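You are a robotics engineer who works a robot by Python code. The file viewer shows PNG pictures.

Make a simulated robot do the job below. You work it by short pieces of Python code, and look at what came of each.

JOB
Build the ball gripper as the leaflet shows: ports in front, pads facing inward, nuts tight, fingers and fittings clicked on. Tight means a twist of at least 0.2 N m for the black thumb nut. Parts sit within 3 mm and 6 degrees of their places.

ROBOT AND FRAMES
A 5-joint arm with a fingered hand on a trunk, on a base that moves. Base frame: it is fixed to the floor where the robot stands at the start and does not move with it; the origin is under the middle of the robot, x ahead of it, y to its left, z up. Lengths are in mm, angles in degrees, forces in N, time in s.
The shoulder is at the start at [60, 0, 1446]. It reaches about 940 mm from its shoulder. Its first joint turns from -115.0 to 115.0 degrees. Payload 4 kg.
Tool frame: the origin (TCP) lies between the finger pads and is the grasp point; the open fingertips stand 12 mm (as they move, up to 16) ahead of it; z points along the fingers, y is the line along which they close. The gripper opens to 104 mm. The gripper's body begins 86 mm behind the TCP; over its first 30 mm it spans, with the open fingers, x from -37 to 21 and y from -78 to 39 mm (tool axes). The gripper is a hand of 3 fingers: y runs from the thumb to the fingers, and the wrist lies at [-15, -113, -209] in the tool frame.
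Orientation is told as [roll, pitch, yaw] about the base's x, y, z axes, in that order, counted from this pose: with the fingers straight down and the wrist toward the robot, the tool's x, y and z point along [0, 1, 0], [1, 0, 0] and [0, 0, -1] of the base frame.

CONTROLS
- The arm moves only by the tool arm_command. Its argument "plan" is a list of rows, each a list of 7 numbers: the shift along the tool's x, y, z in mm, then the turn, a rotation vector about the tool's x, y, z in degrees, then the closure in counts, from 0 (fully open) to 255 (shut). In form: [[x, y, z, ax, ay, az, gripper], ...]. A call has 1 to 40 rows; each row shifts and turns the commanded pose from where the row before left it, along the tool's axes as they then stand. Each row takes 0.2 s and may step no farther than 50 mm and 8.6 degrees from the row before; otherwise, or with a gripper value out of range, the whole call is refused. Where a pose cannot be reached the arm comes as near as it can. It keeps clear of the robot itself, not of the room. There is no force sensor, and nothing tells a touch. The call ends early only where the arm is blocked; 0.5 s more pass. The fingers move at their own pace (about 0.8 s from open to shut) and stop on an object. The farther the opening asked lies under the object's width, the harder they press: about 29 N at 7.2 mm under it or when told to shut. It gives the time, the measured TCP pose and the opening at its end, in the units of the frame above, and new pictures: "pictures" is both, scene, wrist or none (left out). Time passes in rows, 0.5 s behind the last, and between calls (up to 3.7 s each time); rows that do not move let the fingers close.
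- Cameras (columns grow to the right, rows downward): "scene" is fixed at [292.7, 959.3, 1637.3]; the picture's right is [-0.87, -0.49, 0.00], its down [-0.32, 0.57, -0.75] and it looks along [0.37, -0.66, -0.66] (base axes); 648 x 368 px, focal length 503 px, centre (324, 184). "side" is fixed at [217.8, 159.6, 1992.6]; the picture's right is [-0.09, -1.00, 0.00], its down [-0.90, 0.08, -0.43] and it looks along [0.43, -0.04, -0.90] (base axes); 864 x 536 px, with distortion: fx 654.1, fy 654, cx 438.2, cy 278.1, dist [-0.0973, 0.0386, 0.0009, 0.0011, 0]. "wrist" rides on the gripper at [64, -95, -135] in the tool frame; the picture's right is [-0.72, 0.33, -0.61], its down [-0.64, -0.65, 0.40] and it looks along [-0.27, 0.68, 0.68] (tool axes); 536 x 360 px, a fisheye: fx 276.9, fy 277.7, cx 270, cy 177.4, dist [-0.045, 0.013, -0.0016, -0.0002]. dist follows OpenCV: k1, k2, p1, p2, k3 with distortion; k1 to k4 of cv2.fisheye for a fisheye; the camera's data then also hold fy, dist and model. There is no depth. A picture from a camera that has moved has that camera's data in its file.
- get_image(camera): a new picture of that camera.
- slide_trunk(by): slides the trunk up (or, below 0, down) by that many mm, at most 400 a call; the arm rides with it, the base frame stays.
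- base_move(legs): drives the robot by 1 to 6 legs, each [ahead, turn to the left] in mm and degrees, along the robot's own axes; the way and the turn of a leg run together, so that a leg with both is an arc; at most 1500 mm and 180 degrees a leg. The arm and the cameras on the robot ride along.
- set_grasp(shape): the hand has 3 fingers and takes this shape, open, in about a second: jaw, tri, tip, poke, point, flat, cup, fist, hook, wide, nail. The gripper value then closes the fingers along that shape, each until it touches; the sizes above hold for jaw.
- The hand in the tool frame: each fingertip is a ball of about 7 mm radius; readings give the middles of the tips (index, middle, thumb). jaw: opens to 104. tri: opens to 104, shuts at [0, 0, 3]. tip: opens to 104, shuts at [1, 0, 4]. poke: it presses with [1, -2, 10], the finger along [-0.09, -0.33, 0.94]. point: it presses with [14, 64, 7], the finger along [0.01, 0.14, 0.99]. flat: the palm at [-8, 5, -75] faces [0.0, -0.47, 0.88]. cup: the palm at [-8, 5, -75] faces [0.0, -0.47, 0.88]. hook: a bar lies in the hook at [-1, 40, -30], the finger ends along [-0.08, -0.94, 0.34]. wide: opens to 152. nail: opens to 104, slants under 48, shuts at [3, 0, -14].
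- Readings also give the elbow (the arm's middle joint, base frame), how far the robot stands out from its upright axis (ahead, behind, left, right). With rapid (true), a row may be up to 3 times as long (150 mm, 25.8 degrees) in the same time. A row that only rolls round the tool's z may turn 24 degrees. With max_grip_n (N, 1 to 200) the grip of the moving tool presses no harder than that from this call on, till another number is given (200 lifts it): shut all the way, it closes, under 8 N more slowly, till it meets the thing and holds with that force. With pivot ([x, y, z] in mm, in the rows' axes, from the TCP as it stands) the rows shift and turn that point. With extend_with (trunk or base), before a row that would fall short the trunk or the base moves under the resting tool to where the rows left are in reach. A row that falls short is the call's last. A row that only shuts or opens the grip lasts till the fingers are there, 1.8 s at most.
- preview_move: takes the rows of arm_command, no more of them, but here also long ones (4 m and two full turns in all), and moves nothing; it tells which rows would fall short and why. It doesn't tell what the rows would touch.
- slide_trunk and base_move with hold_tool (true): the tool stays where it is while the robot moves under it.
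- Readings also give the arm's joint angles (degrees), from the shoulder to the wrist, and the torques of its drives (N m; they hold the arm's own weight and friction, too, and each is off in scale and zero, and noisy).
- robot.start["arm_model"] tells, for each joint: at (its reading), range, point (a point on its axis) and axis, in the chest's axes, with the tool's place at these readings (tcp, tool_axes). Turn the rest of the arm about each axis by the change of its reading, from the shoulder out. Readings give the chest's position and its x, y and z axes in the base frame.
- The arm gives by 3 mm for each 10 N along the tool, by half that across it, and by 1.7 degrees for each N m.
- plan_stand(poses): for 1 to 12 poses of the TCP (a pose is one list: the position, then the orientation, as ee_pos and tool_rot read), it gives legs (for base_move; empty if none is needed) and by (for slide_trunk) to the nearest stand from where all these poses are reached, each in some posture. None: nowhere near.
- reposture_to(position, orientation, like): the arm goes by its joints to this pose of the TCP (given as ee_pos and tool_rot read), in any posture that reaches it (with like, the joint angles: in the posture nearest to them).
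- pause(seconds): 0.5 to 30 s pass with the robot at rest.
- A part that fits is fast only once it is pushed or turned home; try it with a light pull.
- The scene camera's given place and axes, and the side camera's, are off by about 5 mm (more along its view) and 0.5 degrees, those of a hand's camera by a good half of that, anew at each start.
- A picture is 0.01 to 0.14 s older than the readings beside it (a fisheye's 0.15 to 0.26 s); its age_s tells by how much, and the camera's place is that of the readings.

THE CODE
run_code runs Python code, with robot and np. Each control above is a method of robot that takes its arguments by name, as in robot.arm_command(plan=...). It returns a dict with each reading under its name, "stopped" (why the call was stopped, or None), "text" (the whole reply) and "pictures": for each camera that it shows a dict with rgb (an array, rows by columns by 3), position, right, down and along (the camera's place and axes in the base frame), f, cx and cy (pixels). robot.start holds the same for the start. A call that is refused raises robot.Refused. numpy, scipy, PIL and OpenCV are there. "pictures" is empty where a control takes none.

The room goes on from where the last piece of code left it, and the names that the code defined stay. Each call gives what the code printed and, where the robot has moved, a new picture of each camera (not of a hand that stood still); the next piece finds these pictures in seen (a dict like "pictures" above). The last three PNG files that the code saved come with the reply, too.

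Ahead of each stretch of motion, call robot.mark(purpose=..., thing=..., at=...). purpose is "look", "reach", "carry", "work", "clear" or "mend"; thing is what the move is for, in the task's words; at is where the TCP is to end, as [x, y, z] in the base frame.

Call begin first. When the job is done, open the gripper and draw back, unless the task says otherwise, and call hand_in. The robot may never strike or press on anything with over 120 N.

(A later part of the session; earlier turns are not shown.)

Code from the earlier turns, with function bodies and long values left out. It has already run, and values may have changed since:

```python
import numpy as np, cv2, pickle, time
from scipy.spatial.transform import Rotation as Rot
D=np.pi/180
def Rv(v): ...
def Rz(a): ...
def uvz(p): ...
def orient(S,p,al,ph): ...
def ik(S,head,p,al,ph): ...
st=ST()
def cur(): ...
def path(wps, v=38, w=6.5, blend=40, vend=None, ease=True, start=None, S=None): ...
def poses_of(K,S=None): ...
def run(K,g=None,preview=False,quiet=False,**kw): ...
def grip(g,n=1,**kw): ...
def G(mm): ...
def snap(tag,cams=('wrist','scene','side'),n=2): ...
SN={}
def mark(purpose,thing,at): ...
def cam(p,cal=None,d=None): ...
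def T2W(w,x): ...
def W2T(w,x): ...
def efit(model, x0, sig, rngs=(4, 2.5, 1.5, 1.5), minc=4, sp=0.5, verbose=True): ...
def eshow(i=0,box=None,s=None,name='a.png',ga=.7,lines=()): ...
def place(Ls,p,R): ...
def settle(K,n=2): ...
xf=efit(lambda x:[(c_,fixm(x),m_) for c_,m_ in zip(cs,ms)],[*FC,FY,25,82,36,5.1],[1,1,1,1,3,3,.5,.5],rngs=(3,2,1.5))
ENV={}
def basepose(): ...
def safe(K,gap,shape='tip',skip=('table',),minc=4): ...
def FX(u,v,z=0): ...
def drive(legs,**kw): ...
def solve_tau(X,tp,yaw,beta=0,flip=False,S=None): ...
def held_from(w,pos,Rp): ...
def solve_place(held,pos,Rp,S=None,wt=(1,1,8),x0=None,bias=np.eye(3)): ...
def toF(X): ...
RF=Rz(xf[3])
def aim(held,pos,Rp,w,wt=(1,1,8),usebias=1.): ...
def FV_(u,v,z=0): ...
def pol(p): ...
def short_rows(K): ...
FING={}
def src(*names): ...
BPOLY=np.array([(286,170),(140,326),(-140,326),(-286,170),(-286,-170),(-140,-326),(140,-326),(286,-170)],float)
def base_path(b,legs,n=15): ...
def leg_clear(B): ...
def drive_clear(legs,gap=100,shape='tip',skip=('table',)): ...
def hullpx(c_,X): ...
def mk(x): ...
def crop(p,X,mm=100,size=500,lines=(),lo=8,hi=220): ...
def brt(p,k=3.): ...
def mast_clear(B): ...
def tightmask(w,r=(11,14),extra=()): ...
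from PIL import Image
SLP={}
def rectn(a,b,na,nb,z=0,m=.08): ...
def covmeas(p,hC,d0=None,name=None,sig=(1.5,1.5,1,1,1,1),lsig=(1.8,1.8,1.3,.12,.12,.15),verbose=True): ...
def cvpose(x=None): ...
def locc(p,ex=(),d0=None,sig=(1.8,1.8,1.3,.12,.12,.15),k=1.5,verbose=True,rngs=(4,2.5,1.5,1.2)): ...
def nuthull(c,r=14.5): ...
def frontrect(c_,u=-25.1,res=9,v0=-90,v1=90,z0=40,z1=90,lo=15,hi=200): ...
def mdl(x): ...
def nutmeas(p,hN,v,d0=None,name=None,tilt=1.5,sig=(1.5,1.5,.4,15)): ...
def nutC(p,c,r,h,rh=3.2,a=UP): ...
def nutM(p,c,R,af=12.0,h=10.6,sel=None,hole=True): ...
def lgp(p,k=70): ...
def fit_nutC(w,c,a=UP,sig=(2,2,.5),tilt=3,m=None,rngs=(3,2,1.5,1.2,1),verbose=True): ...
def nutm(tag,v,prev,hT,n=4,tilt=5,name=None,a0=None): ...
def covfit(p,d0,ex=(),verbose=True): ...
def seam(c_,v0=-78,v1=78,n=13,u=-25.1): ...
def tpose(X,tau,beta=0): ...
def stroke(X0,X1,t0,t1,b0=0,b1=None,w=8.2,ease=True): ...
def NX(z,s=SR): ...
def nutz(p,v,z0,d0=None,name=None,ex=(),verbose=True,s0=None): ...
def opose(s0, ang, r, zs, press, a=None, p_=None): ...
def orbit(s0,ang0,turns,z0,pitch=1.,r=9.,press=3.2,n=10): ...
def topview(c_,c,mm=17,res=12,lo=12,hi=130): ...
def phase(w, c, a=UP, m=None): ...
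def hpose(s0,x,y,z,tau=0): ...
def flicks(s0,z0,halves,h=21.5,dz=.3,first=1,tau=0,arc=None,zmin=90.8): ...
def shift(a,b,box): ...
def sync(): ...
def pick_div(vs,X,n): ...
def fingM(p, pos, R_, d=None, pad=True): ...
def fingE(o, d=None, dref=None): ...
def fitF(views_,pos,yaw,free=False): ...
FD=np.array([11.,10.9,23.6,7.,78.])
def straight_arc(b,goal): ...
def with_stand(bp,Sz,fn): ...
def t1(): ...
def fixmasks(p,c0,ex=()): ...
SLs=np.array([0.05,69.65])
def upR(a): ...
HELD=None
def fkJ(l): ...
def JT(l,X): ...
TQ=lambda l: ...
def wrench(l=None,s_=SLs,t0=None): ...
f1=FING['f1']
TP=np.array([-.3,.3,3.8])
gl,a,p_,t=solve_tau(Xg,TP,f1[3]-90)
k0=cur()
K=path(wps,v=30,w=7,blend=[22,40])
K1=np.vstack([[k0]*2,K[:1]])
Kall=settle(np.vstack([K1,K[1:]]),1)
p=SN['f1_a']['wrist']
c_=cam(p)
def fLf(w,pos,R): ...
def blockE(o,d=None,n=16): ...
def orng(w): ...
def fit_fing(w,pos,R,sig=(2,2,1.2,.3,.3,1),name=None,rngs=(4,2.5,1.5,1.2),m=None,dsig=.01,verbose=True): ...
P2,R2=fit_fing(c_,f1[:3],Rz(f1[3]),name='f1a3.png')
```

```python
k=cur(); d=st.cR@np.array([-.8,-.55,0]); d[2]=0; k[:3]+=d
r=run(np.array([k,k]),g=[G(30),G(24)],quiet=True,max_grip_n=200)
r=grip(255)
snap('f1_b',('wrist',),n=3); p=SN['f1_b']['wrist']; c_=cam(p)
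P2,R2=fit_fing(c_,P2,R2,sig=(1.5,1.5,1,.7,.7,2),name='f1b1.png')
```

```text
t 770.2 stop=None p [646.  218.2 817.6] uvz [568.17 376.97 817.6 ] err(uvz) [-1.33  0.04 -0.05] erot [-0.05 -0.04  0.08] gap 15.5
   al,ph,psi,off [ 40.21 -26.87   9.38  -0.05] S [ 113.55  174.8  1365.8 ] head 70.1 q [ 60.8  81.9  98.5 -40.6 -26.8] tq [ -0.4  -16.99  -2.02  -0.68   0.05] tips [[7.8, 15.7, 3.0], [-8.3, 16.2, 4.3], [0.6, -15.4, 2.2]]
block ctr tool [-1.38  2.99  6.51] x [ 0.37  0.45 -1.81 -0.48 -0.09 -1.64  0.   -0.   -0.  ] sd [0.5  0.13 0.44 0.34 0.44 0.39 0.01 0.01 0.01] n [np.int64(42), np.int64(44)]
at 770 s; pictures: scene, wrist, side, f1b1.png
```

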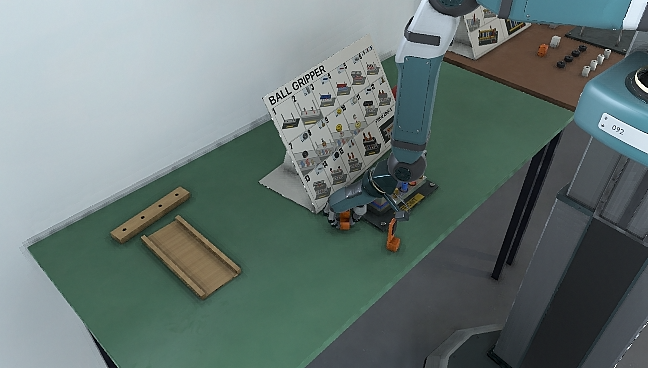

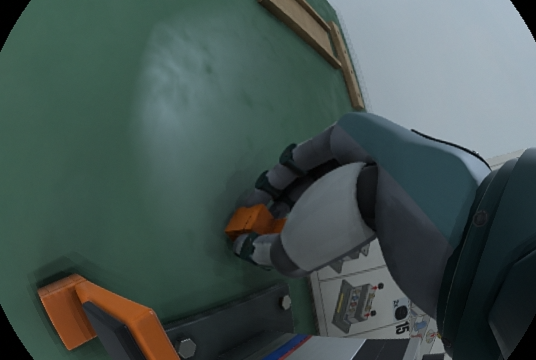

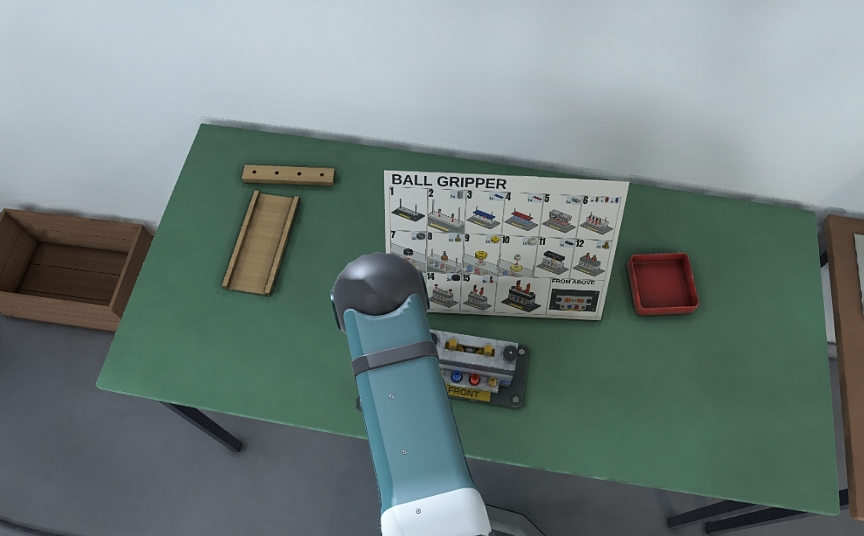

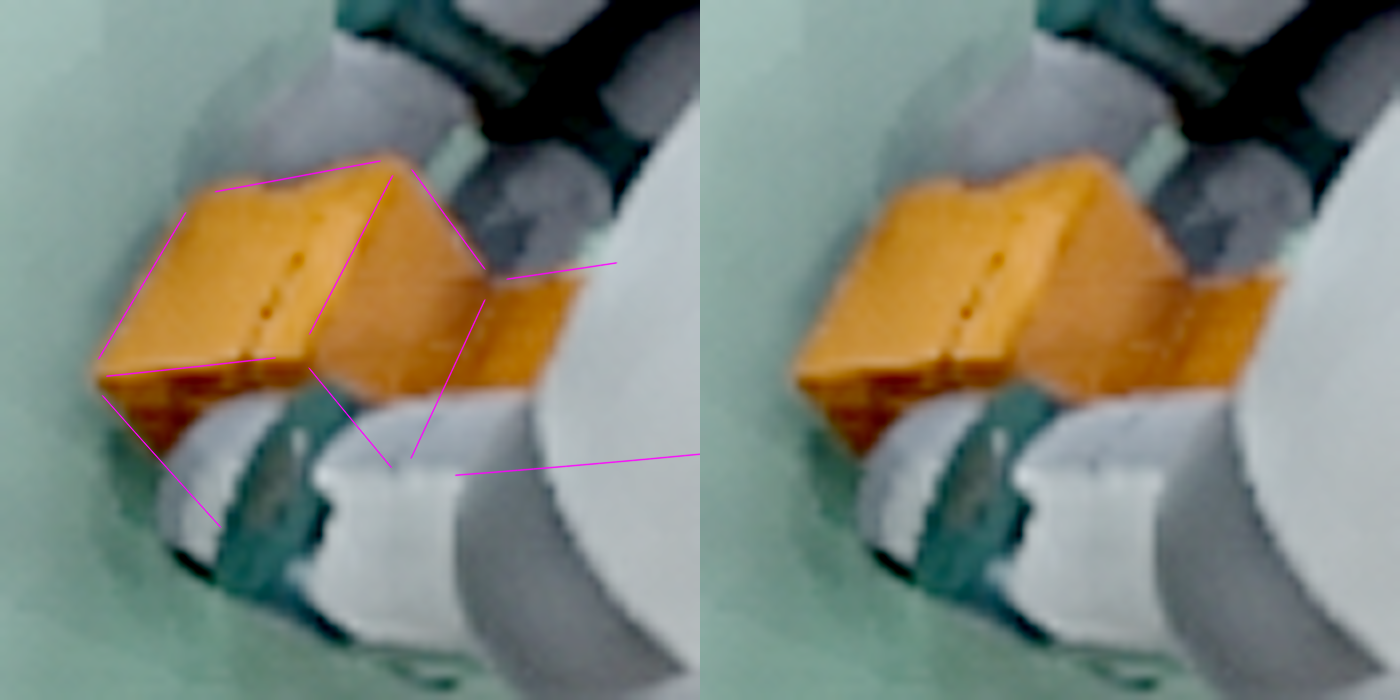

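```python
sync()
ENV.pop('f1',None)
k0=cur(); top=k0[:3]+[0,0,160]
mark('carry','orange finger',top)
K=path([(top,k0[3],k0[4])],v=36)
ok=safe(K,16,'tri',skip=('table','baseplate'),minc=5); sr=short_rows(K); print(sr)
if ok and not sr[0]:
    r=run(settle(K,1))
    snap('f1_c',('wrist','scene','side'),n=3)
    src('toolpose','fixmasks','W2T','T2W')
```

```text
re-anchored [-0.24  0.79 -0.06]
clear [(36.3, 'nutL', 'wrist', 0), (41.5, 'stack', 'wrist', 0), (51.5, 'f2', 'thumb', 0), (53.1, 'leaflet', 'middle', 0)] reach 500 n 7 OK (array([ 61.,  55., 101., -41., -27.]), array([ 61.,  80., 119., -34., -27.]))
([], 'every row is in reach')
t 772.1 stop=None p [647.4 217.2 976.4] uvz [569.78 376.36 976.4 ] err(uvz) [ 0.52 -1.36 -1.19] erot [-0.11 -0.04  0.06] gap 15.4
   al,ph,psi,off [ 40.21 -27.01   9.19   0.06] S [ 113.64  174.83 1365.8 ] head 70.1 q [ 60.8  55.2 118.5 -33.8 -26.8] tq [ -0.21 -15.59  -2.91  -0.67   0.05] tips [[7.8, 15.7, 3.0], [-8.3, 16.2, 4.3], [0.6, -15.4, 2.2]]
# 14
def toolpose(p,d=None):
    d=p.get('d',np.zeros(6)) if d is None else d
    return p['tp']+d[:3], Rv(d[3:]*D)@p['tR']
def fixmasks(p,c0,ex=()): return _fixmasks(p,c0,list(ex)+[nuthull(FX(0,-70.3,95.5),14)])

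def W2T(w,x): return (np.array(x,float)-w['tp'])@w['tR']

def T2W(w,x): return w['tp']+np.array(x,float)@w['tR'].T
at 772 s; pictures: scene, wrist, side
```

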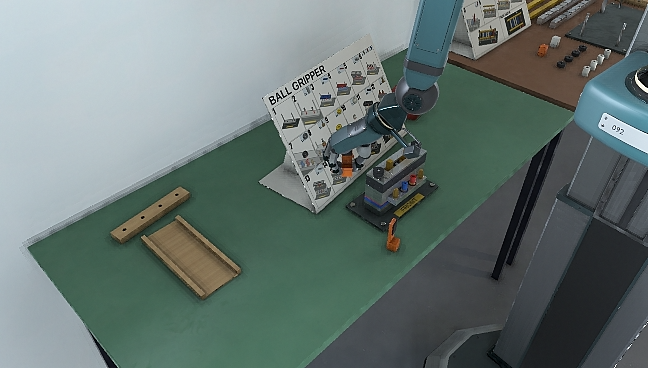

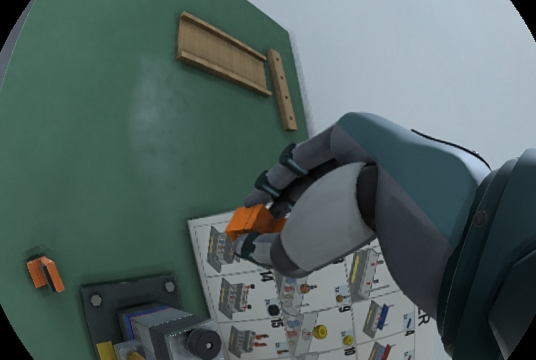

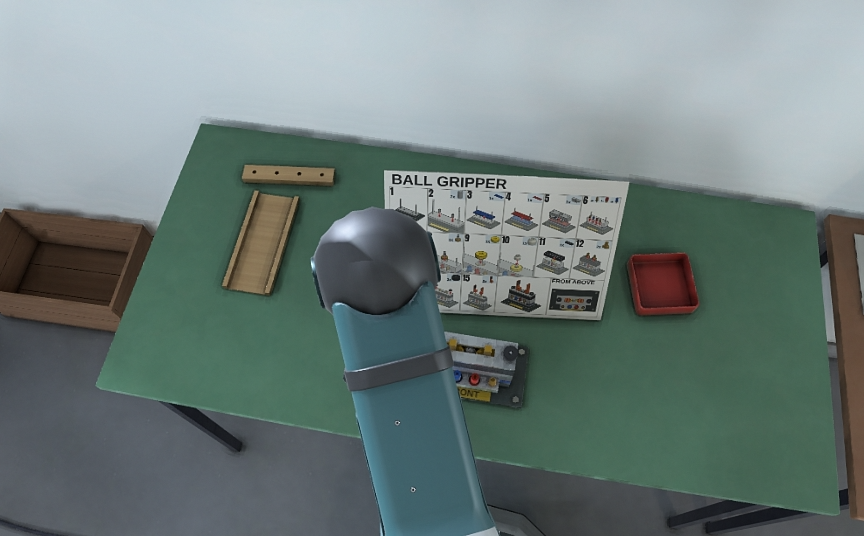

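```python
def fit_inhand(p,hd,sig=(.8,.3,.8,1.2,1.2,1.5),dsig=.35,name=None,m=None,rngs=(3,2,1.5,1.2),ex=()):
    # fit in the tool frame; hd=(origin, R) of the part in the tool frame
    w=cam(p); c0=np.array([0,0,14.8]); C=hd[0]+hd[1]@c0; o=(W2T(w,w['position'])-hd[0])@hd[1]
    _,sil=blockE(o); q1=orng(w); q2=brt(w,1.5)
    if m is None:
        m=tightmask(w,r=(4,14),extra=ex)
    def mk_(x): R2=Rv(x[3:6]*D)@hd[1]; return C+x[:3]-R2@c0,R2
    def mdl(x):
        L,_=blockE(o,FD+np.r_[x[6:9],0,0]); P_,R_=mk_(x); Lw=place(L,T2W(w,P_),w['tR']@R_)
        return [(q1,[l for l,s_ in zip(Lw,sil) if s_],m),(q2,[l for l,s_ in zip(Lw,sil) if not s_],m)]
    x=efit(mdl,np.zeros(9),np.r_[sig,[dsig]*3],rngs=rngs,verbose=False,minc=2.5); h=mk_(x)
    print('ctr',(C+x[:3]).round(2),'rot',x[3:6].round(2),'dims',x[6:].round(2),'sd',efit.sd[:6].round(2),'n',[int(d_[2].sum()) for d_ in efit.dat])
    fit_inhand.L=efit.M[0][1]+efit.M[1][1]
    if name: Image.fromarray(np.hstack([crop(w,T2W(w,C),27,700,lines=fit_inhand.L,lo=10,hi=200),crop(w,T2W(w,C),27,700,lo=10,hi=200)])).save(name)
    return h
pa=SN['f1_a']['wrist']; pb_=SN['f1_b']['wrist']; pc=SN['f1_c']['wrist']
# nominal from the commanded pose at the grip
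Rn=pb_['cR'].T@Rz(f1[3]); c0=np.array([0,0,14.8])
Ca=(f1[:3]+c0-pa['cp']-[0,0,.9])@pa['cR']; print('nominal a',Ca)
ha=fit_inhand(pa,(Ca-Rn@c0,Rn),sig=(.8,.8,.6,.25,.25,.3))
Cb=np.array([-.1,.1,3.9])
hb=fit_inhand(pb_,(Cb-Rn@c0,Rn))
hc=fit_inhand(pc,(Cb-Rn@c0,Rn),name='f1c1.png')
```

```text
nominal a [0.06 0.44 4.  ]
ctr [-1.42 -0.45  4.25] rot [-0.06  0.05 -0.03] dims [ 0.38 -0.1  -0.62] sd [0.21 0.33 0.51 0.22 0.21 0.23] n [54, 58]
ctr [-0.02  0.48  2.67] rot [-0.01 -1.07  1.23] dims [-0.06 -0.49 -0.36] sd [0.19 0.25 0.41 0.64 0.45 0.48] n [41, 41]
ctr [-0.06  0.47  2.71] rot [ 0.44 -1.09  0.9 ] dims [ 0.09 -0.51 -0.36] sd [0.19 0.25 0.41 0.66 0.45 0.48] n [41, 40]
at 772 s; pictures: f1c1.png
```

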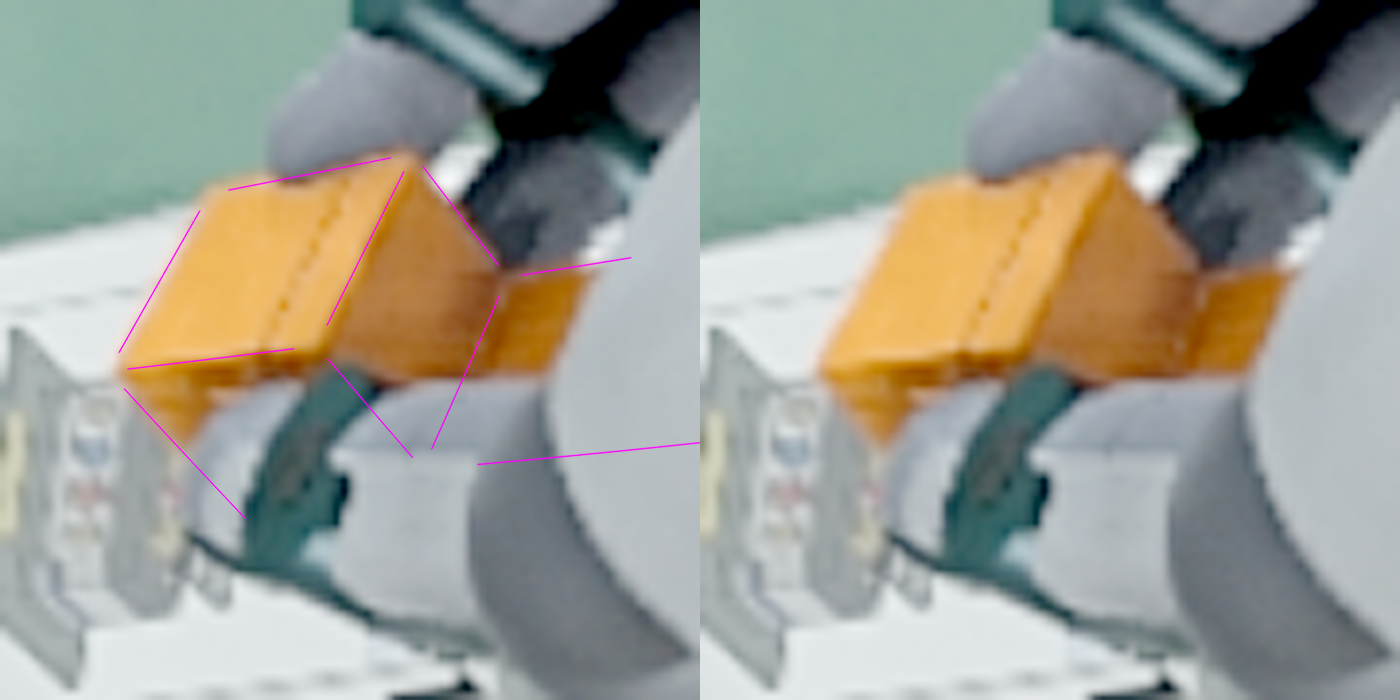

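```python
Rh=Rv(np.array([.1,-.6,.6])*D)@Rn; Ch=np.array([-.05,.4,2.8]); hd1=(Ch-Rh@c0,Rh)
src('handsph','arc_end','getcmd'); print(HELD, BPOLY, basepose())
tgtR=FX(.3,-32.3,82.5); RpR=RF@Rz(90)
def tryleg(legs,hd,tgt,Rp):
    bp=base_path(basepose(),legs)[-1]
    def fn():
        gl,a,p_,e=solve_place(hd,tgt,Rp,wt=(5,5,1)); I=ik(st.S,st.head,gl,a,p_)
        return uvz(st.S).round(),e.round(2),I['q'].round(),round(I['d'])
    return bp.round(1),with_stand(bp,st.S[2],fn)
for L_,t_ in [(180,0),(175,-5),(178,-7),(170,-10),(170,-14)]: print(L_,t_,tryleg([(L_,t_)],hd1,tgtR,RpR))
```

```text
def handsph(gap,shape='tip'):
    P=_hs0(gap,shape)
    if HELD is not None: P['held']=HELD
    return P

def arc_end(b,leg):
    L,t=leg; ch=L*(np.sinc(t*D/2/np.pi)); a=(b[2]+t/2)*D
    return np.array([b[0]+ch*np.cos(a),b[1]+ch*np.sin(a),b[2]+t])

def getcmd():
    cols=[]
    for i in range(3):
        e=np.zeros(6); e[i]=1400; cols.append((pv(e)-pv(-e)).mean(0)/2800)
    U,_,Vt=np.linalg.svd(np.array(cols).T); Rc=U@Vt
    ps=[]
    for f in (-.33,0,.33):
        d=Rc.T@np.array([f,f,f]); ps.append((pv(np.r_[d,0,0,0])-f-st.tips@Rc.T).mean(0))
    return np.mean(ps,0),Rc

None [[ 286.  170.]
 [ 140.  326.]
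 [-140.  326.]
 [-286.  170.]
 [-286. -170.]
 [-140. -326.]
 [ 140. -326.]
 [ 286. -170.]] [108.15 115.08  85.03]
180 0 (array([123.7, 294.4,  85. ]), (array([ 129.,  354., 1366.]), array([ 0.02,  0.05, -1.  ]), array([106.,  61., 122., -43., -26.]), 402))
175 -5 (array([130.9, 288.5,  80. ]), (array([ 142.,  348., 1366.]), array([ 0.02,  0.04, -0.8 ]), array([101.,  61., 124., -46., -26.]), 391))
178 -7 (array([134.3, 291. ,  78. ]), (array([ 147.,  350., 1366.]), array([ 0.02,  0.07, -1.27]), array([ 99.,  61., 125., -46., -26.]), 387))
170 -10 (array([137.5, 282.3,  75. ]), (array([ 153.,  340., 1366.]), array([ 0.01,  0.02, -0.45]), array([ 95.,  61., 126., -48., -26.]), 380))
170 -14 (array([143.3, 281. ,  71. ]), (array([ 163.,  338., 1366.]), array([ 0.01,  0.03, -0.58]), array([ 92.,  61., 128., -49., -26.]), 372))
at 772 s; pictures: none, as the robot has not moved
```

```python
f2=FING['f2']; tgtL=FX(.5,29.8,82.5); RpL=RF@Rz(-90)
def f2plan(b0,legA,legB):
    bA=base_path(b0,[legA]); bB=base_path(bA[-1],[legB])
    def fa():
        gl,a,p_,t=solve_tau(f2[:3]+[0,0,14.8],TP,f2[3]+90); Rg=orient(st.S,gl,a,p_)[0]; I=ik(st.S,st.head,gl,a,p_)
        return (Rg.T@(f2[:3]-gl),Rg.T@Rz(f2[3])),t,I['q'],I['d'],pol(gl)
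    hd,t,q,d,pl=with_stand(bA[-1],st.S[2],fa)
    def fb():
        gl,a,p_,e=solve_place(hd,tgtL,RpL,wt=(5,5,1)); I=ik(st.S,st.head,gl,a,p_); return e,I['q'] if I else np.zeros(5),I['d'] if I else 999,pol(gl)
    e,q2,d2,pl2=with_stand(bB[-1],st.S[2],fb)
    return dict(bA=bA[-1].round(),bB=bB[-1].round(),tau=round(t,1),q=q.round(),pl=pl.round(),e=e.round(1),q2=q2.round(),d2=round(d2),pl2=pl2.round(),leg=round(leg_clear(bA)),mast=mast_clear(np.vstack([bA,bB])))
for t0 in (-5,-10):
    from scipy.optimize import brentq
    L0=brentq(lambda L:tryleg([(L,t0)],hd1,tgtR,RpR)[1][1][2],120,220); b0=base_path(basepose(),[(L0,t0)])[-1]; print('first',L0,t0,b0)
    for legA in [(240,-25),(260,-28),(280,-28),(280,-33)]:
        for tB in (30,45,60):
            try:
                LB=brentq(lambda L:f2plan(b0,legA,(L,tB))['e'][2]+1e-6,-800,-300,xtol=2); print(legA,(round(LB),tB),f2plan(b0,legA,(LB,tB)))
            except Exception as ex: print(legA,tB,'x',ex)
```

```text
25) (-544, 45) {'bA': array([221., 502.,  55.]), 'bB': array([107., -16., 100.]), 'tau': np.float64(16.8), 'q': array([107.,  92., 126., -79.,  27.]), 'pl': array([278., -46., 818.]), 'e': array([-0.,  0.,  0.]), 'q2': array([ 79.,  63., 115., -39.,  27.]), 'd2': 436, 'pl2': array([501.,  24., 935.]), 'leg': 124, 'mast': np.float64(116.6)}
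(240, -25) (-516, 60) {'bA': array([221., 502.,  55.]), 'bB': array([178.,  11., 115.]), 'tau': np.float64(16.8), 'q': array([107.,  92., 126., -79.,  27.]), 'pl': array([278., -46., 818.]), 'e': array([ 0., -0., -0.]), 'q2': array([ 94.,  63., 125., -48.,  27.]), 'd2': 386, 'pl2': array([440.,  25., 935.]), 'leg': 124, 'mast': np.float64(-11.3)}
(260, -28) (-569, 30) {'bA': array([235., 517.,  52.]), 'bB': array([15., -1., 82.]), 'tau': np.float64(13.4), 'q': array([108.,  91., 127., -77.,  22.]), 'pl': array([277., -50., 818.]), 'e': array([ 0., -0., -0.]), 'q2': array([ 65.,  65., 103., -27.,  22.]), 'd2': 492, 'pl2': array([562.,  20., 935.]), 'leg': 101, 'mast': np.float64(109.4)}
(260, -28) (-530, 45) {'bA': array([235., 517.,  52.]), 'bB': array([97., 20., 97.]), 'tau': np.float64(13.4), 'q': array([108.,  91., 127., -77.,  22.]), 'pl': array([277., -50., 818.]), 'e': array([-0.,  0.,  0.]), 'q2': array([ 80.,  63., 116., -38.,  22.]), 'd2': 432, 'pl2': array([493.,  20., 935.]), 'leg': 101, 'mast': np.float64(109.4)}
(260, -28) (-504, 60) {'bA': array([235., 517.,  52.]), 'bB': array([168.,  41., 112.]), 'tau': np.float64(13.4), 'q': array([108.,  91., 127., -77.,  22.]), 'pl': array([277., -50., 818.]), 'e': array([ 0., -0., -0.]), 'q2': array([ 95.,  62., 126., -47.,  22.]), 'd2': 384, 'pl2': array([435.,  21., 935.]), 'leg': 101, 'mast': np.float64(10.7)}
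(280, -28) (-549, 30) {'bA': array([243., 535.,  52.]), 'bB': array([31., 35., 82.]), 'tau': np.float64(11.0), 'q': array([111.,  90., 126., -74.,  18.]), 'pl': array([287., -54., 818.]), 'e': array([ 0., -0., -0.]), 'q2': array([ 68.,  64., 107., -30.,  18.]), 'd2': 471, 'pl2': array([536.,  17., 935.]), 'leg': 81, 'mast': np.float64(101.3)}
(280, -28) (-515, 45) {'bA': array([243., 535.,  52.]), 'bB': array([109.,  51.,  97.]), 'tau': np.float64(11.0), 'q': array([111.,  90., 126., -74.,  18.]), 'pl': array([287., -54., 818.]), 'e': array([ 0., -0., -0.]), 'q2': array([ 83.,  62., 119., -39.,  18.]), 'd2': 416, 'pl2': array([472.,  17., 935.]), 'leg': 81, 'mast': np.float64(101.3)}
(280, -28) (-494, 60) {'bA': array([243., 535.,  52.]), 'bB': array([177.,  68., 112.]), 'tau': np.float64(11.0), 'q': array([111.,  90., 126., -74.,  18.]), 'pl': array([287., -54., 818.]), 'e': array([ 0., -0., -0.]), 'q2': array([ 98.,  62., 128., -48.,  18.]), 'd2': 371, 'pl2': array([417.,  18., 935.]), 'leg': 81, 'mast': np.float64(1.3)}
(280, -33) (-556, 30) {'bA': array([253., 529.,  47.]), 'bB': array([-5., 44., 77.]), 'tau': np.float64(9.8), 'q': array([107.,  91., 128., -77.,  16.]), 'pl': array([271., -55., 818.]), 'e': array([ 0., -0., -0.]), 'q2': array([ 64.,  65., 102., -25.,  16.]), 'd2': 496, 'pl2': array([563.,  15., 935.]), 'leg': 73, 'mast': np.float64(101.7)}
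(280, -33) (-517, 45) {'bA': array([253., 529.,  47.]), 'bB': array([77., 57., 92.]), 'tau': np.float64(9.8), 'q': array([107.,  91., 128., -77.,  16.]), 'pl': array([271., -55., 818.]), 'e': array([ 0., -0., -0.]), 'q2': array([ 79.,  62., 115., -35.,  16.]), 'd2': 437, 'pl2': array([496.,  16., 935.]), 'leg': 73, 'mast': np.float64(101.7)}
(280, -33) (-491, 60) {'bA': array([253., 529.,  47.]), 'bB': array([148.,  73., 107.]), 'tau': np.float64(9.8), 'q': array([107.,  91., 128., -77.,  16.]), 'pl': array([271., -55., 818.]), 'e': array([ 0., -0., -0.]), 'q2': array([ 94.,  61., 125., -44.,  16.]), 'd2': 389, 'pl2': array([439.,  16., 935.]), 'leg': 73, 'mast': np.float64(51.2)}
first 166.2969660939204 -10 [136.9  278.66  75.03]
(240, -25) (-557, 30) {'bA': array([247., 490.,  50.]), 'bB': array([ 14., -10.,  80.]), 'tau': np.float64(14.2), 'q': array([105.,  95., 129., -83.,  23.]), 'pl': array([247., -49., 818.]), 'e': array([ 0., -0., -0.]), 'q2': array([ 62.,  65., 102., -27.,  23.]), 'd2': 493, 'pl2': array([565.,  21., 935.]), 'leg': 111, 'mast': np.float64(101.5)}
(240, -25) (-516, 45) {'bA': array([247., 490.,  50.]), 'bB': array([96., 10., 95.]), 'tau': np.float64(14.2), 'q': array([105.,  95., 129., -83.,  23.]), 'pl': array([247., -49., 818.]), 'e': array([-0.,  0.,  0.]), 'q2': array([ 77.,  63., 116., -38.,  23.]), 'd2': 433, 'pl2': array([495.,  21., 935.]), 'leg': 111, 'mast': np.float64(101.5)}
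(240, -25) (-487, 60) {'bA': array([247., 490.,  50.]), 'bB': array([166.,  32., 110.]), 'tau': np.float64(14.2), 'q': array([105.,  95., 129., -83.,  23.]), 'pl': array([247., -49., 818.]), 'e': array([-0.,  0.,  0.]), 'q2': array([ 92.,  62., 125., -47.,  23.]), 'd2': 386, 'pl2': array([438.,  22., 935.]), 'leg': 111, 'mast': np.float64(20.4)}
(260, -28) (-534, 30) {'bA': array([262., 504.,  47.]), 'bB': array([14., 37., 77.]), 'tau': np.float64(10.7), 'q': array([106.,  94., 129., -81.,  17.]), 'pl': array([245., -53., 818.]), 'e': array([ 0., -0., -0.]), 'q2': array([ 63.,  64., 105., -28.,  17.]), 'd2': 481, 'pl2': array([547.,  16., 935.]), 'leg': 85, 'mast': np.float64(93.3)}
(260, -28) (-496, 45) {'bA': array([262., 504.,  47.]), 'bB': array([92., 51., 92.]), 'tau': np.float64(10.7), 'q': array([106.,  94., 129., -81.,  17.]), 'pl': array([245., -53., 818.]), 'e': array([-0.,  0.,  0.]), 'q2': array([ 78.,  62., 117., -38.,  17.]), 'd2': 425, 'pl2': array([482.,  17., 935.]), 'leg': 85, 'mast': np.float64(93.3)}
(260, -28) (-470, 60) {'bA': array([262., 504.,  47.]), 'bB': array([161.,  66., 107.]), 'tau': np.float64(10.7), 'q': array([106.,  94., 129., -81.,  17.]), 'pl': array([245., -53., 818.]), 'e': array([-0.,  0.,  0.]), 'q2': array([ 93.,  62., 126., -46.,  17.]), 'd2': 380, 'pl2': array([428.,  17., 935.]), 'leg': 85, 'mast': np.float64(38.4)}
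(280, -28) (-511, 30) {'bA': array([271., 521.,  47.]), 'bB': array([34., 75., 77.]), 'tau': np.float64(8.0), 'q': array([110.,  92., 129., -79.,  13.]), 'pl': array([254., -57., 819.]), 'e': array([ 0., -0., -0.]), 'q2': array([ 67.,  63., 111., -31.,  13.]), 'd2': 457, 'pl2': array([518.,  13., 935.]), 'leg': 66, 'mast': np.float64(83.7)}
(280, -28) (-478, 45) {'bA': array([271., 521.,  47.]), 'bB': array([108.,  85.,  92.]), 'tau': np.float64(8.0), 'q': array([110.,  92., 129., -79.,  13.]), 'pl': array([254., -57., 819.]), 'e': array([ 0., -0., -0.]), 'q2': array([ 82.,  61., 121., -40.,  13.]), 'd2': 407, 'pl2': array([458.,  13., 935.]), 'leg': 66, 'mast': np.float64(83.7)}
(280, -28) (-456, 60) {'bA': array([271., 521.,  47.]), 'bB': array([173.,  96., 107.]), 'tau': np.float64(8.0), 'q': array([110.,  92., 129., -79.,  13.]), 'pl': array([254., -57., 819.]), 'e': array([ 0., -0., -0.]), 'q2': array([ 97.,  61., 129., -48.,  13.]), 'd2': 366, 'pl2': array([408.,  14., 935.]), 'leg': 66, 'mast': np.float64(25.8)}
(280, -33) (-515, 30) {'bA': array([281., 514.,  42.]), 'bB': array([ 4., 87., 72.]), 'tau': np.float64(6.9), 'q': array([106.,  94., 130., -81.,  11.]), 'pl': array([238., -59., 819.]), 'e': array([ 0., -0., -0.]), 'q2': array([ 63.,  64., 106., -27.,  11.]), 'd2': 478, 'pl2': array([540.,  11., 935.]), 'leg': 52, 'mast': np.float64(85.0)}
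(280, -33) (-477, 45) {'bA': array([281., 514.,  42.]), 'bB': array([81., 94., 87.]), 'tau': np.float64(6.9), 'q': array([106.,  94., 130., -81.,  11.]), 'pl': array([238., -59., 819.]), 'e': array([ 0., -0., -0.]), 'q2': array([ 78.,  61., 118., -37.,  11.]), 'd2': 424, 'pl2': array([478.,  12., 935.]), 'leg': 52, 'mast': np.float64(85.0)}
(280, -33) (-453, 60) {'bA': array([281., 514.,  42.]), 'bB': array([148., 103., 102.]), 'tau': np.float64(6.9), 'q': array([106.,  94., 130., -81.,  11.]), 'pl': array([238., -59., 819.]), 'e': array([-0.,  0.,  0.]), 'q2': array([ 93.,  61., 126., -45.,  11.]), 'd2': 381, 'pl2': array([426.,  12., 935.]), 'leg': 52, 'mast': np.float64(73.4)}
at 772 s; pictures: none, as the robot has not moved
```

```python
def fing_spheres(hd):
    P=[[x,y,z,7.5] for x in(-5,5) for y in(-5,5) for z in(6,18)]+[[-7.5,y,z,6.5] for y in(-6,6) for z in(32,44,56,72)]
    P=np.array(P,float); return np.c_[P[:,:3]@hd[1].T+hd[0],P[:,3]]
HELD=fing_spheres(hd1)
L0=brentq(lambda L:tryleg([(L,-9)],hd1,tgtR,RpR)[1][1][2],120,220); legs=[(round(L0),-9)]; print(legs,drive_clear(legs,16,'tri'))
dc=drive_clear(legs,16,'tri')
if dc[0][0][0]>30:
    mark('carry','orange finger',FX(.3,-32.3,125))
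    r=drive(legs)
    gl,a,p_,e=solve_place(hd1,tgtR,RpR,wt=(5,5,1)); print('rest',e,uvz(gl),a,p_)
```

```text
[(167, -9)] ([(67.6, 'nutL', 'thumb'), (75.5, 'nutL', 'thumb')], 346.1, array([135.59, 279.63,  76.03]))
t 773.8 stop=None p [729.5 297.9 976.6] uvz [628.37 475.46 976.6 ] err(uvz) [-1.15  1.9   0.79] erot [-0.01  0.05  0.02] gap 15.4
   al,ph,psi,off [ 40.17 -26.45   1.34  -0.28] S [ 151.15  339.86 1365.95] head 61.6 q [ 60.8  55.2 118.5 -33.9 -26.8] tq [  0.07 -16.    -2.92  -0.61   0.01] tips [[7.8, 15.7, 3.0], [-8.3, 16.2, 4.3], [0.6, -15.4, 2.2]]
base [136.9  281.57  76.55] cmd off [ 40.22 -26.68   1.02  -0.1 ]
rest [ 0.01  0.02 -0.32] [552.14 189.63 933.86] 39.904940574618706 -26.0247636802109
at 774 s; pictures: scene, wrist, side
```

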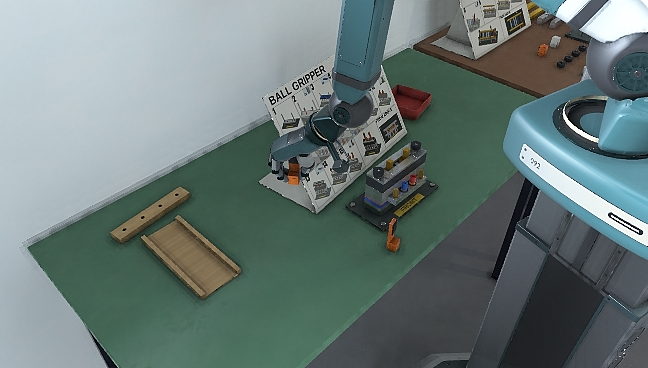

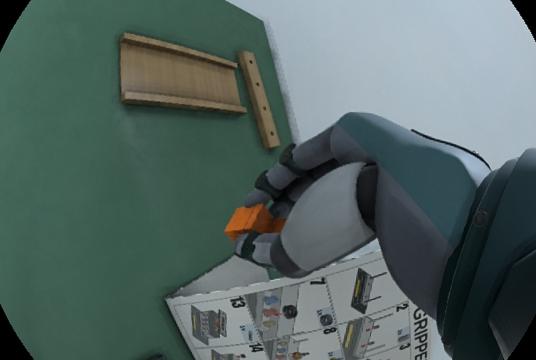

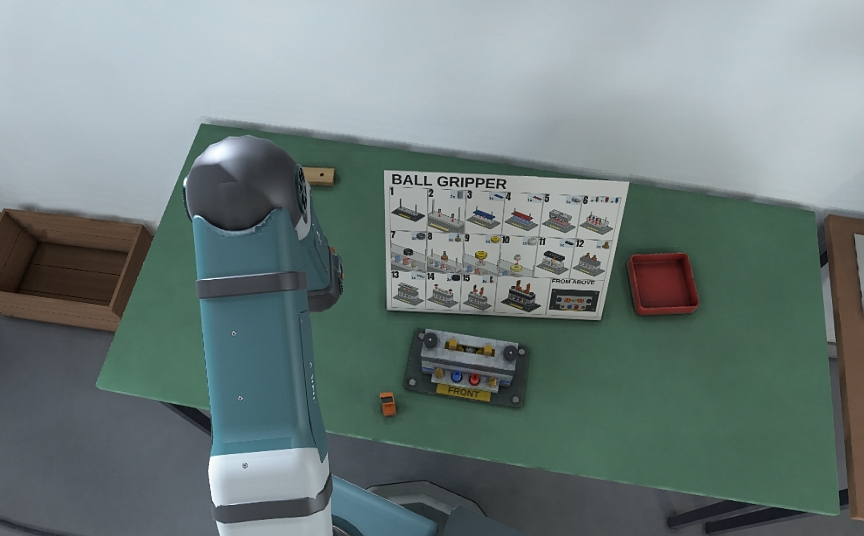

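```python
snap('f1_d',('scene','side'),n=4)
def postE(c_,P,h=5.75,top=100.5,bot=82,yaw=0):
    o=toF(c_['position'])-np.r_[P[:2],0]; Rr=Rz(yaw); o=o@Rr; sx,sy=np.sign(o[0]),np.sign(o[1])
    ln=lambda p,q,n=9:np.array(p,float)+np.linspace(.12,.88,n)[:,None]*(np.array(q,float)-np.array(p,float))
    L=rectn(h,h,9,9,top,m=.24)+[ln((x*h,y*h,top),(x*h,y*h,bot),11) for x,y in((sx,sy),(-sx,sy),(sx,-sy))]
    return [xf[:3]+(l@Rr.T+np.r_[P[:2],0])@RF.T for l in L]
ims=[]
for cm in('side','scene'):
    c_=cam(SN['f1_d'][cm]); Ls=postE(c_,[.3,-32.3])+postE(c_,[.5,29.8])
    ims.append(crop(c_,FX(0,0,90),85,800,lines=Ls,lo=15,hi=220))
Image.fromarray(np.hstack(ims)).save('f1d1.png'); print(xf, toF(SLP['R'][0]),toF(SLP['L'][0]))
```

```text
[590.5   71.67 833.88 -14.86  25.    82.    36.     5.15] [  0.08 -32.26  60.16] [ 1.   29.75 60.15]
at 774 s; pictures: f1d1.png
```

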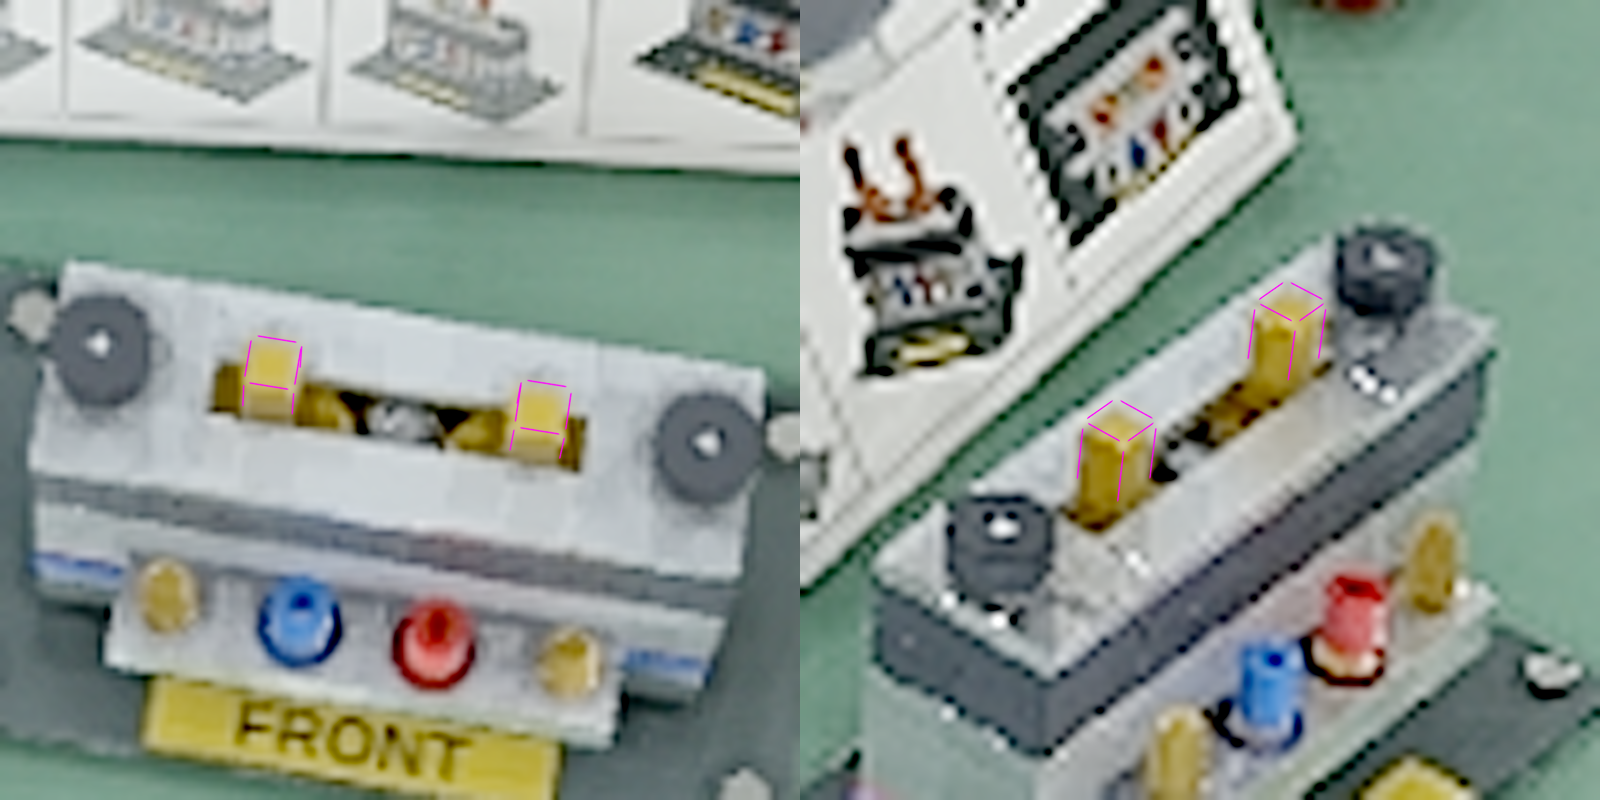

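```python
def yel(w):
    q=dict(w); I=np.maximum(np.asarray(w['rgb'],np.float32),0); return q
def fit_post(ws,P,sig=(1,1.5,.4,1.5,.25),ms=None,verbose=True):
    ms=[tightmask(w,r=(11,16)) for w in ws] if ms is None else ms; qs=[brt(w,1.5) for w in ws]
    x=efit(lambda x:[(q,postE(w,[P[0]+x[0],P[1]+x[1]],5.75+x[4],100.5+x[2],84,x[3]),m) for w,q,m in zip(ws,qs,ms)],np.zeros(5),sig,rngs=(3,2,1.5,1.2),verbose=False,minc=3)
    if verbose: print('post',np.r_[P[0]+x[0],P[1]+x[1],100.5+x[2],x[3],5.75+x[4]].round(2),'sd',efit.sd.round(2),'n',[int(d_[2].sum()) for d_ in efit.dat])
    return np.r_[P[0]+x[0],P[1]+x[1],100.5+x[2],x[3]]
for t in('nL_d','nL_e','nL_f'): fit_post([cam(SN[t]['wrist'])],[.3,-32.3])
gl,a,p_,e=solve_place(hd1,FX(.3,-32.3,110),RpR,wt=(5,5,3)); gl=gl-FV_(0,.4,.9); print(e,uvz(gl))
k0=cur(); mid=gl.copy(); mid[2]=k0[2]+2
mark('carry','orange finger',gl)
K=path([(mid,a,p_),(gl,a,p_)],v=36,blend=25)
ok=safe(K,16,'tri',minc=5); sr=short_rows(K); print(sr)
if ok and not sr[0]:
    r=run(settle(K,2))
    snap('f1_e',('wrist','scene','side'),n=3)
```

```text
post [ -0.78 -30.69 100.18  -0.91   5.69] sd [0.38 0.42 0.35 0.87 0.06] n [68]
post [ -0.97 -30.97 100.23   0.5    5.79] sd [0.31 0.41 0.37 0.79 0.06] n [69]
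post [ -0.78 -30.94 100.29   0.69   5.81] sd [0.28 0.4  0.37 0.8  0.06] n [66]
[ 0.04  0.1  -0.21] [552.15 189.26 960.46]
clear [(6.4, 'postR', 'held', 10), (20.7, 'nutR', 'held', 10), (24.3, 'postL', 'held', 7), (27.1, 'stack', 'held', 10)] reach 411 n 11 OK (array([ 62.,  53., 120., -45., -27.]), array([ 97.,  56., 131., -35., -26.]))
([], 'every row is in reach')
t 776.5 stop=None p [581.9  40.6 961.9] uvz [551.89 188.86 961.9 ] err(uvz) [-0.25 -0.39  1.44] erot [ 0.13 -0.    0.11] gap 15.4
   al,ph,psi,off [ 39.86 -26.26 -35.34   0.24] S [ 148.22  340.41 1366.31] head 61.6 q [ 96.7  56.3 128.7 -44.9 -26.2] tq [ -0.08 -14.43  -1.09  -0.74   0.02] tips [[7.8, 15.7, 3.0], [-8.3, 16.2, 4.3], [0.6, -15.4, 2.2]]
at 777 s; pictures: scene, wrist, side
```

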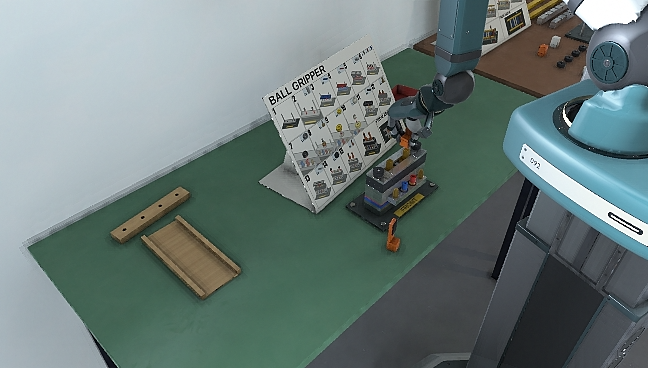

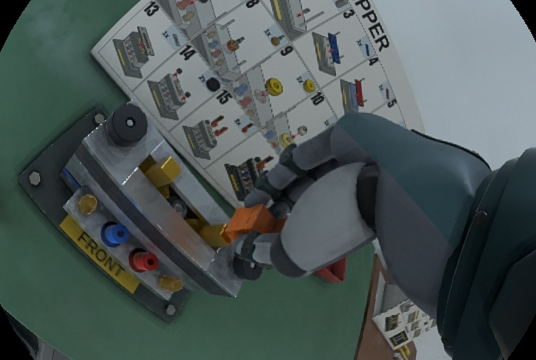

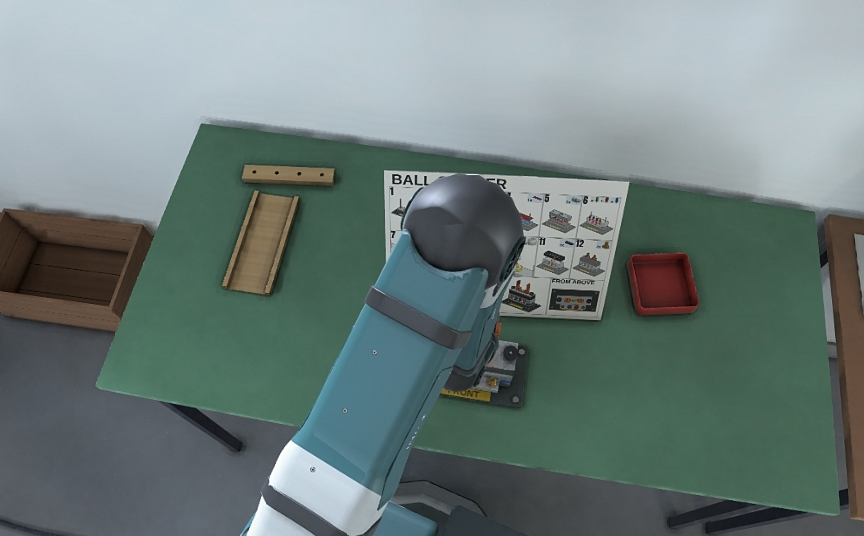

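```python
p=SN['f1_e']['wrist']
def finghull(w,hd,gr=1.5):
    P=np.array([[x,y,z] for x in(-11-gr,11+gr) for y in(-11-gr,11+gr) for z in(-gr,24+gr)]); return P@(w['tR']@hd[1]).T+T2W(w,hd[0])
src('hullpx','nuthull','_fixmasks')
```

```text
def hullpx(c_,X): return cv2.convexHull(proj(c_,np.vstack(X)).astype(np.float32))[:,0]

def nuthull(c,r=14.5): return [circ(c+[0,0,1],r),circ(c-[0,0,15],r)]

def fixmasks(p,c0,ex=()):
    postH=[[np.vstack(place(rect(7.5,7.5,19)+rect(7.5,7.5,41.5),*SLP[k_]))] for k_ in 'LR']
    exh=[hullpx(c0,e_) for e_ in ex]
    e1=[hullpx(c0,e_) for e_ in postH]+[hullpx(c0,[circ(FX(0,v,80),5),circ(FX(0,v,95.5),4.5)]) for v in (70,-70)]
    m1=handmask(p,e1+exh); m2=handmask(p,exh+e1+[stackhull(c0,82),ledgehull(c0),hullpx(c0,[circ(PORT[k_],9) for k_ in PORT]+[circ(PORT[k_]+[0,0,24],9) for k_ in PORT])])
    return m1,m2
at 777 s; pictures: none, as the robot has not moved
```

```python
def look_f(tag,hd,P,side='R',name=None,hsig=(.5,.25,.5,.8,.8,1)):
    p=SN[tag]['wrist']; p.pop('d',None); w0=cam(p)
    d0=np.r_[(p['cp']-p['tp'])*.6+FV_(0,.3,.5),0,0,0]
    w=locc(p,[[finghull(w0,hd)],nuthull(FX(0,70,95.5))],d0=d0,verbose=True,sig=(1.8,1.8,1.3,.12,.12,.15))
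    im1=eshow(0,name=None,s=3,box=(10,90,300,330))
    print('true-cmd',toF(w['tp'])-toF(w['cp']),'rot',RF.T@Rot.from_matrix(w['tR']@w['cR'].T).as_rotvec()/D)
    m=tightmask(w,r=(9,15),extra=[hullpx(w,[finghull(w,hd,1.)])])
    Pp=fit_post([w],P,sig=(.6,1.5,.3,1.2,.1),ms=[m]); Lp=efit.M[0][1]
    h=fit_inhand(p,hd,sig=hsig,dsig=.3); Lb=fit_inhand.L
    o=T2W(w,h[0]); Rp=w['tR']@h[1]; Rt=RF@Rz(90 if side=='R' else -90)
    print('block bottom F',toF(o).round(2),'off post',(toF(o)-Pp[:3]).round(2),'rot F',(RF.T@Rot.from_matrix(Rp@Rt.T).as_rotvec()/D).round(2))
    if name: Image.fromarray(np.hstack([im1[:720],crop(w,FX(Pp[0],Pp[1],103),36,720,lines=list(Lp)+list(Lb),lo=10,hi=200)])).save(name)
    return w,Pp,h
w,PR_,h=look_f('f1_e',hd1,[-.4,-31.2],name='f1e1.png')
PL_=fit_post([w],[.5,29.8])
```

```text
efit [2.15 1.53 1.24 0.4  0.33 0.18] sd [0.13 0.16 0.18 0.06 0.05 0.05] n 212 med|e| 0.18
true-cmd [1.43 1.63 2.68] rot [0.43 0.42 0.3 ]
post [  0.14 -32.13 100.6    0.82   5.7 ] sd [0.23 0.26 0.28 0.85 0.06] n [35]
ctr [-0.24  0.46  2.72] rot [0.52 0.11 0.18] dims [ 0.16 -0.62 -0.15] sd [0.15 0.2  0.31 0.53 0.39 0.45] n [41, 43]
block bottom F [  1.56 -31.07 111.9 ] off post [ 1.42  1.06 11.3 ] rot F [ 0.44  0.91 -0.28]
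post [  0.1   30.19 100.47  -1.     5.92] sd [0.27 0.11 0.39 0.63 0.05] n [66]
at 777 s; pictures: f1e1.png
```

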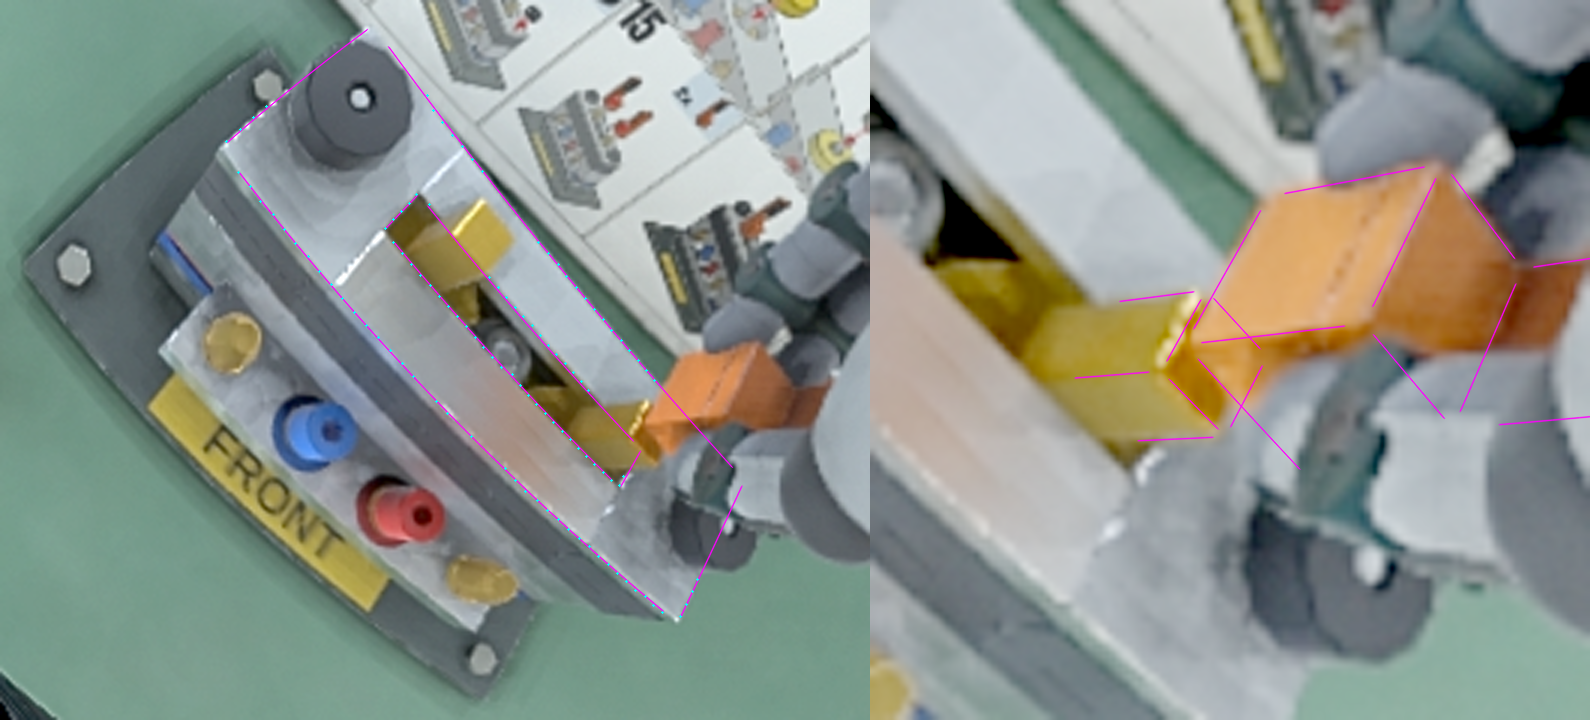

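```python
c,a_=fit_nutC(w,FX(*SLs,95.3),sig=(.35,.35,2),tilt=1); print(phase(w,c))
Rh=Rv(np.array([.3,-.2,.4])*D)@Rn; Ch=np.array([-.15,.42,2.75]); hd1=(Ch-Rh@c0,Rh)
gl,a,p_=aim(hd1,FX(PR_[0],PR_[1],103.0),RpR@Rz(.3),w,wt=(2,2,2))
K=path([(gl,a,p_)],v=5); print(len(K))
r=run(settle(K,2))
snap('f1_f',('wrist',),n=3)
w,PR_,h=look_f('f1_f',hd1,PR_[:2],name='f1f1.png')
```

```text
nutC top F [-0.07 69.15 97.08] tilt [ 0.94 -0.71  0.  ] tool [104.38  -0.17   3.55] sd [0.26 0.1  0.43 0.72 0.58] n 69
(np.float64(20.5), np.float64(0.173), 132, 0.172)
aim: move [-1.67 -1.08 -8.86] al,ph 40.825097836590736 -26.396117756552833 rest rot [-0.1  -0.27  0.21]
4
t 777.9 stop=None p [579.8  40.4 952.7] uvz [549.92 188.13 952.7 ] err(uvz) [-0.56 -0.05  1.1 ] erot [-0.3   0.1   0.35] gap 15.4
   al,ph,psi,off [ 40.84 -26.86 -35.34  -0.02] S [ 148.31  340.44 1366.31] head 61.6 q [ 97.   58.3 128.4 -47.5 -26.6] tq [ -0.9  -14.34  -1.45  -0.59   0.13] tips [[7.8, 15.7, 3.0], [-8.3, 16.2, 4.3], [0.6, -15.4, 2.2]]
efit [ 0.59  0.28  1.95  0.37  0.07 -0.04] sd [0.13 0.15 0.17 0.06 0.05 0.05] n 209 med|e| 0.21
true-cmd [-0.07  0.38  3.05] rot [0.04 0.26 0.31]
post [  0.21 -31.85 100.5   -1.88   5.74] sd [0.54 0.54 0.3  0.86 0.07] n [20]
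ctr [-0.33  0.47  2.74] rot [ 0.58 -0.3   0.54] dims [ 0.16 -0.54 -0.24] sd [0.15 0.2  0.31 0.54 0.39 0.45] n [41, 42]
block bottom F [ -1.36 -33.75 103.44] off post [-1.58 -1.9   2.94] rot F [-0.42  0.13 -0.44]
at 778 s; pictures: scene, wrist, side, f1f1.png
```

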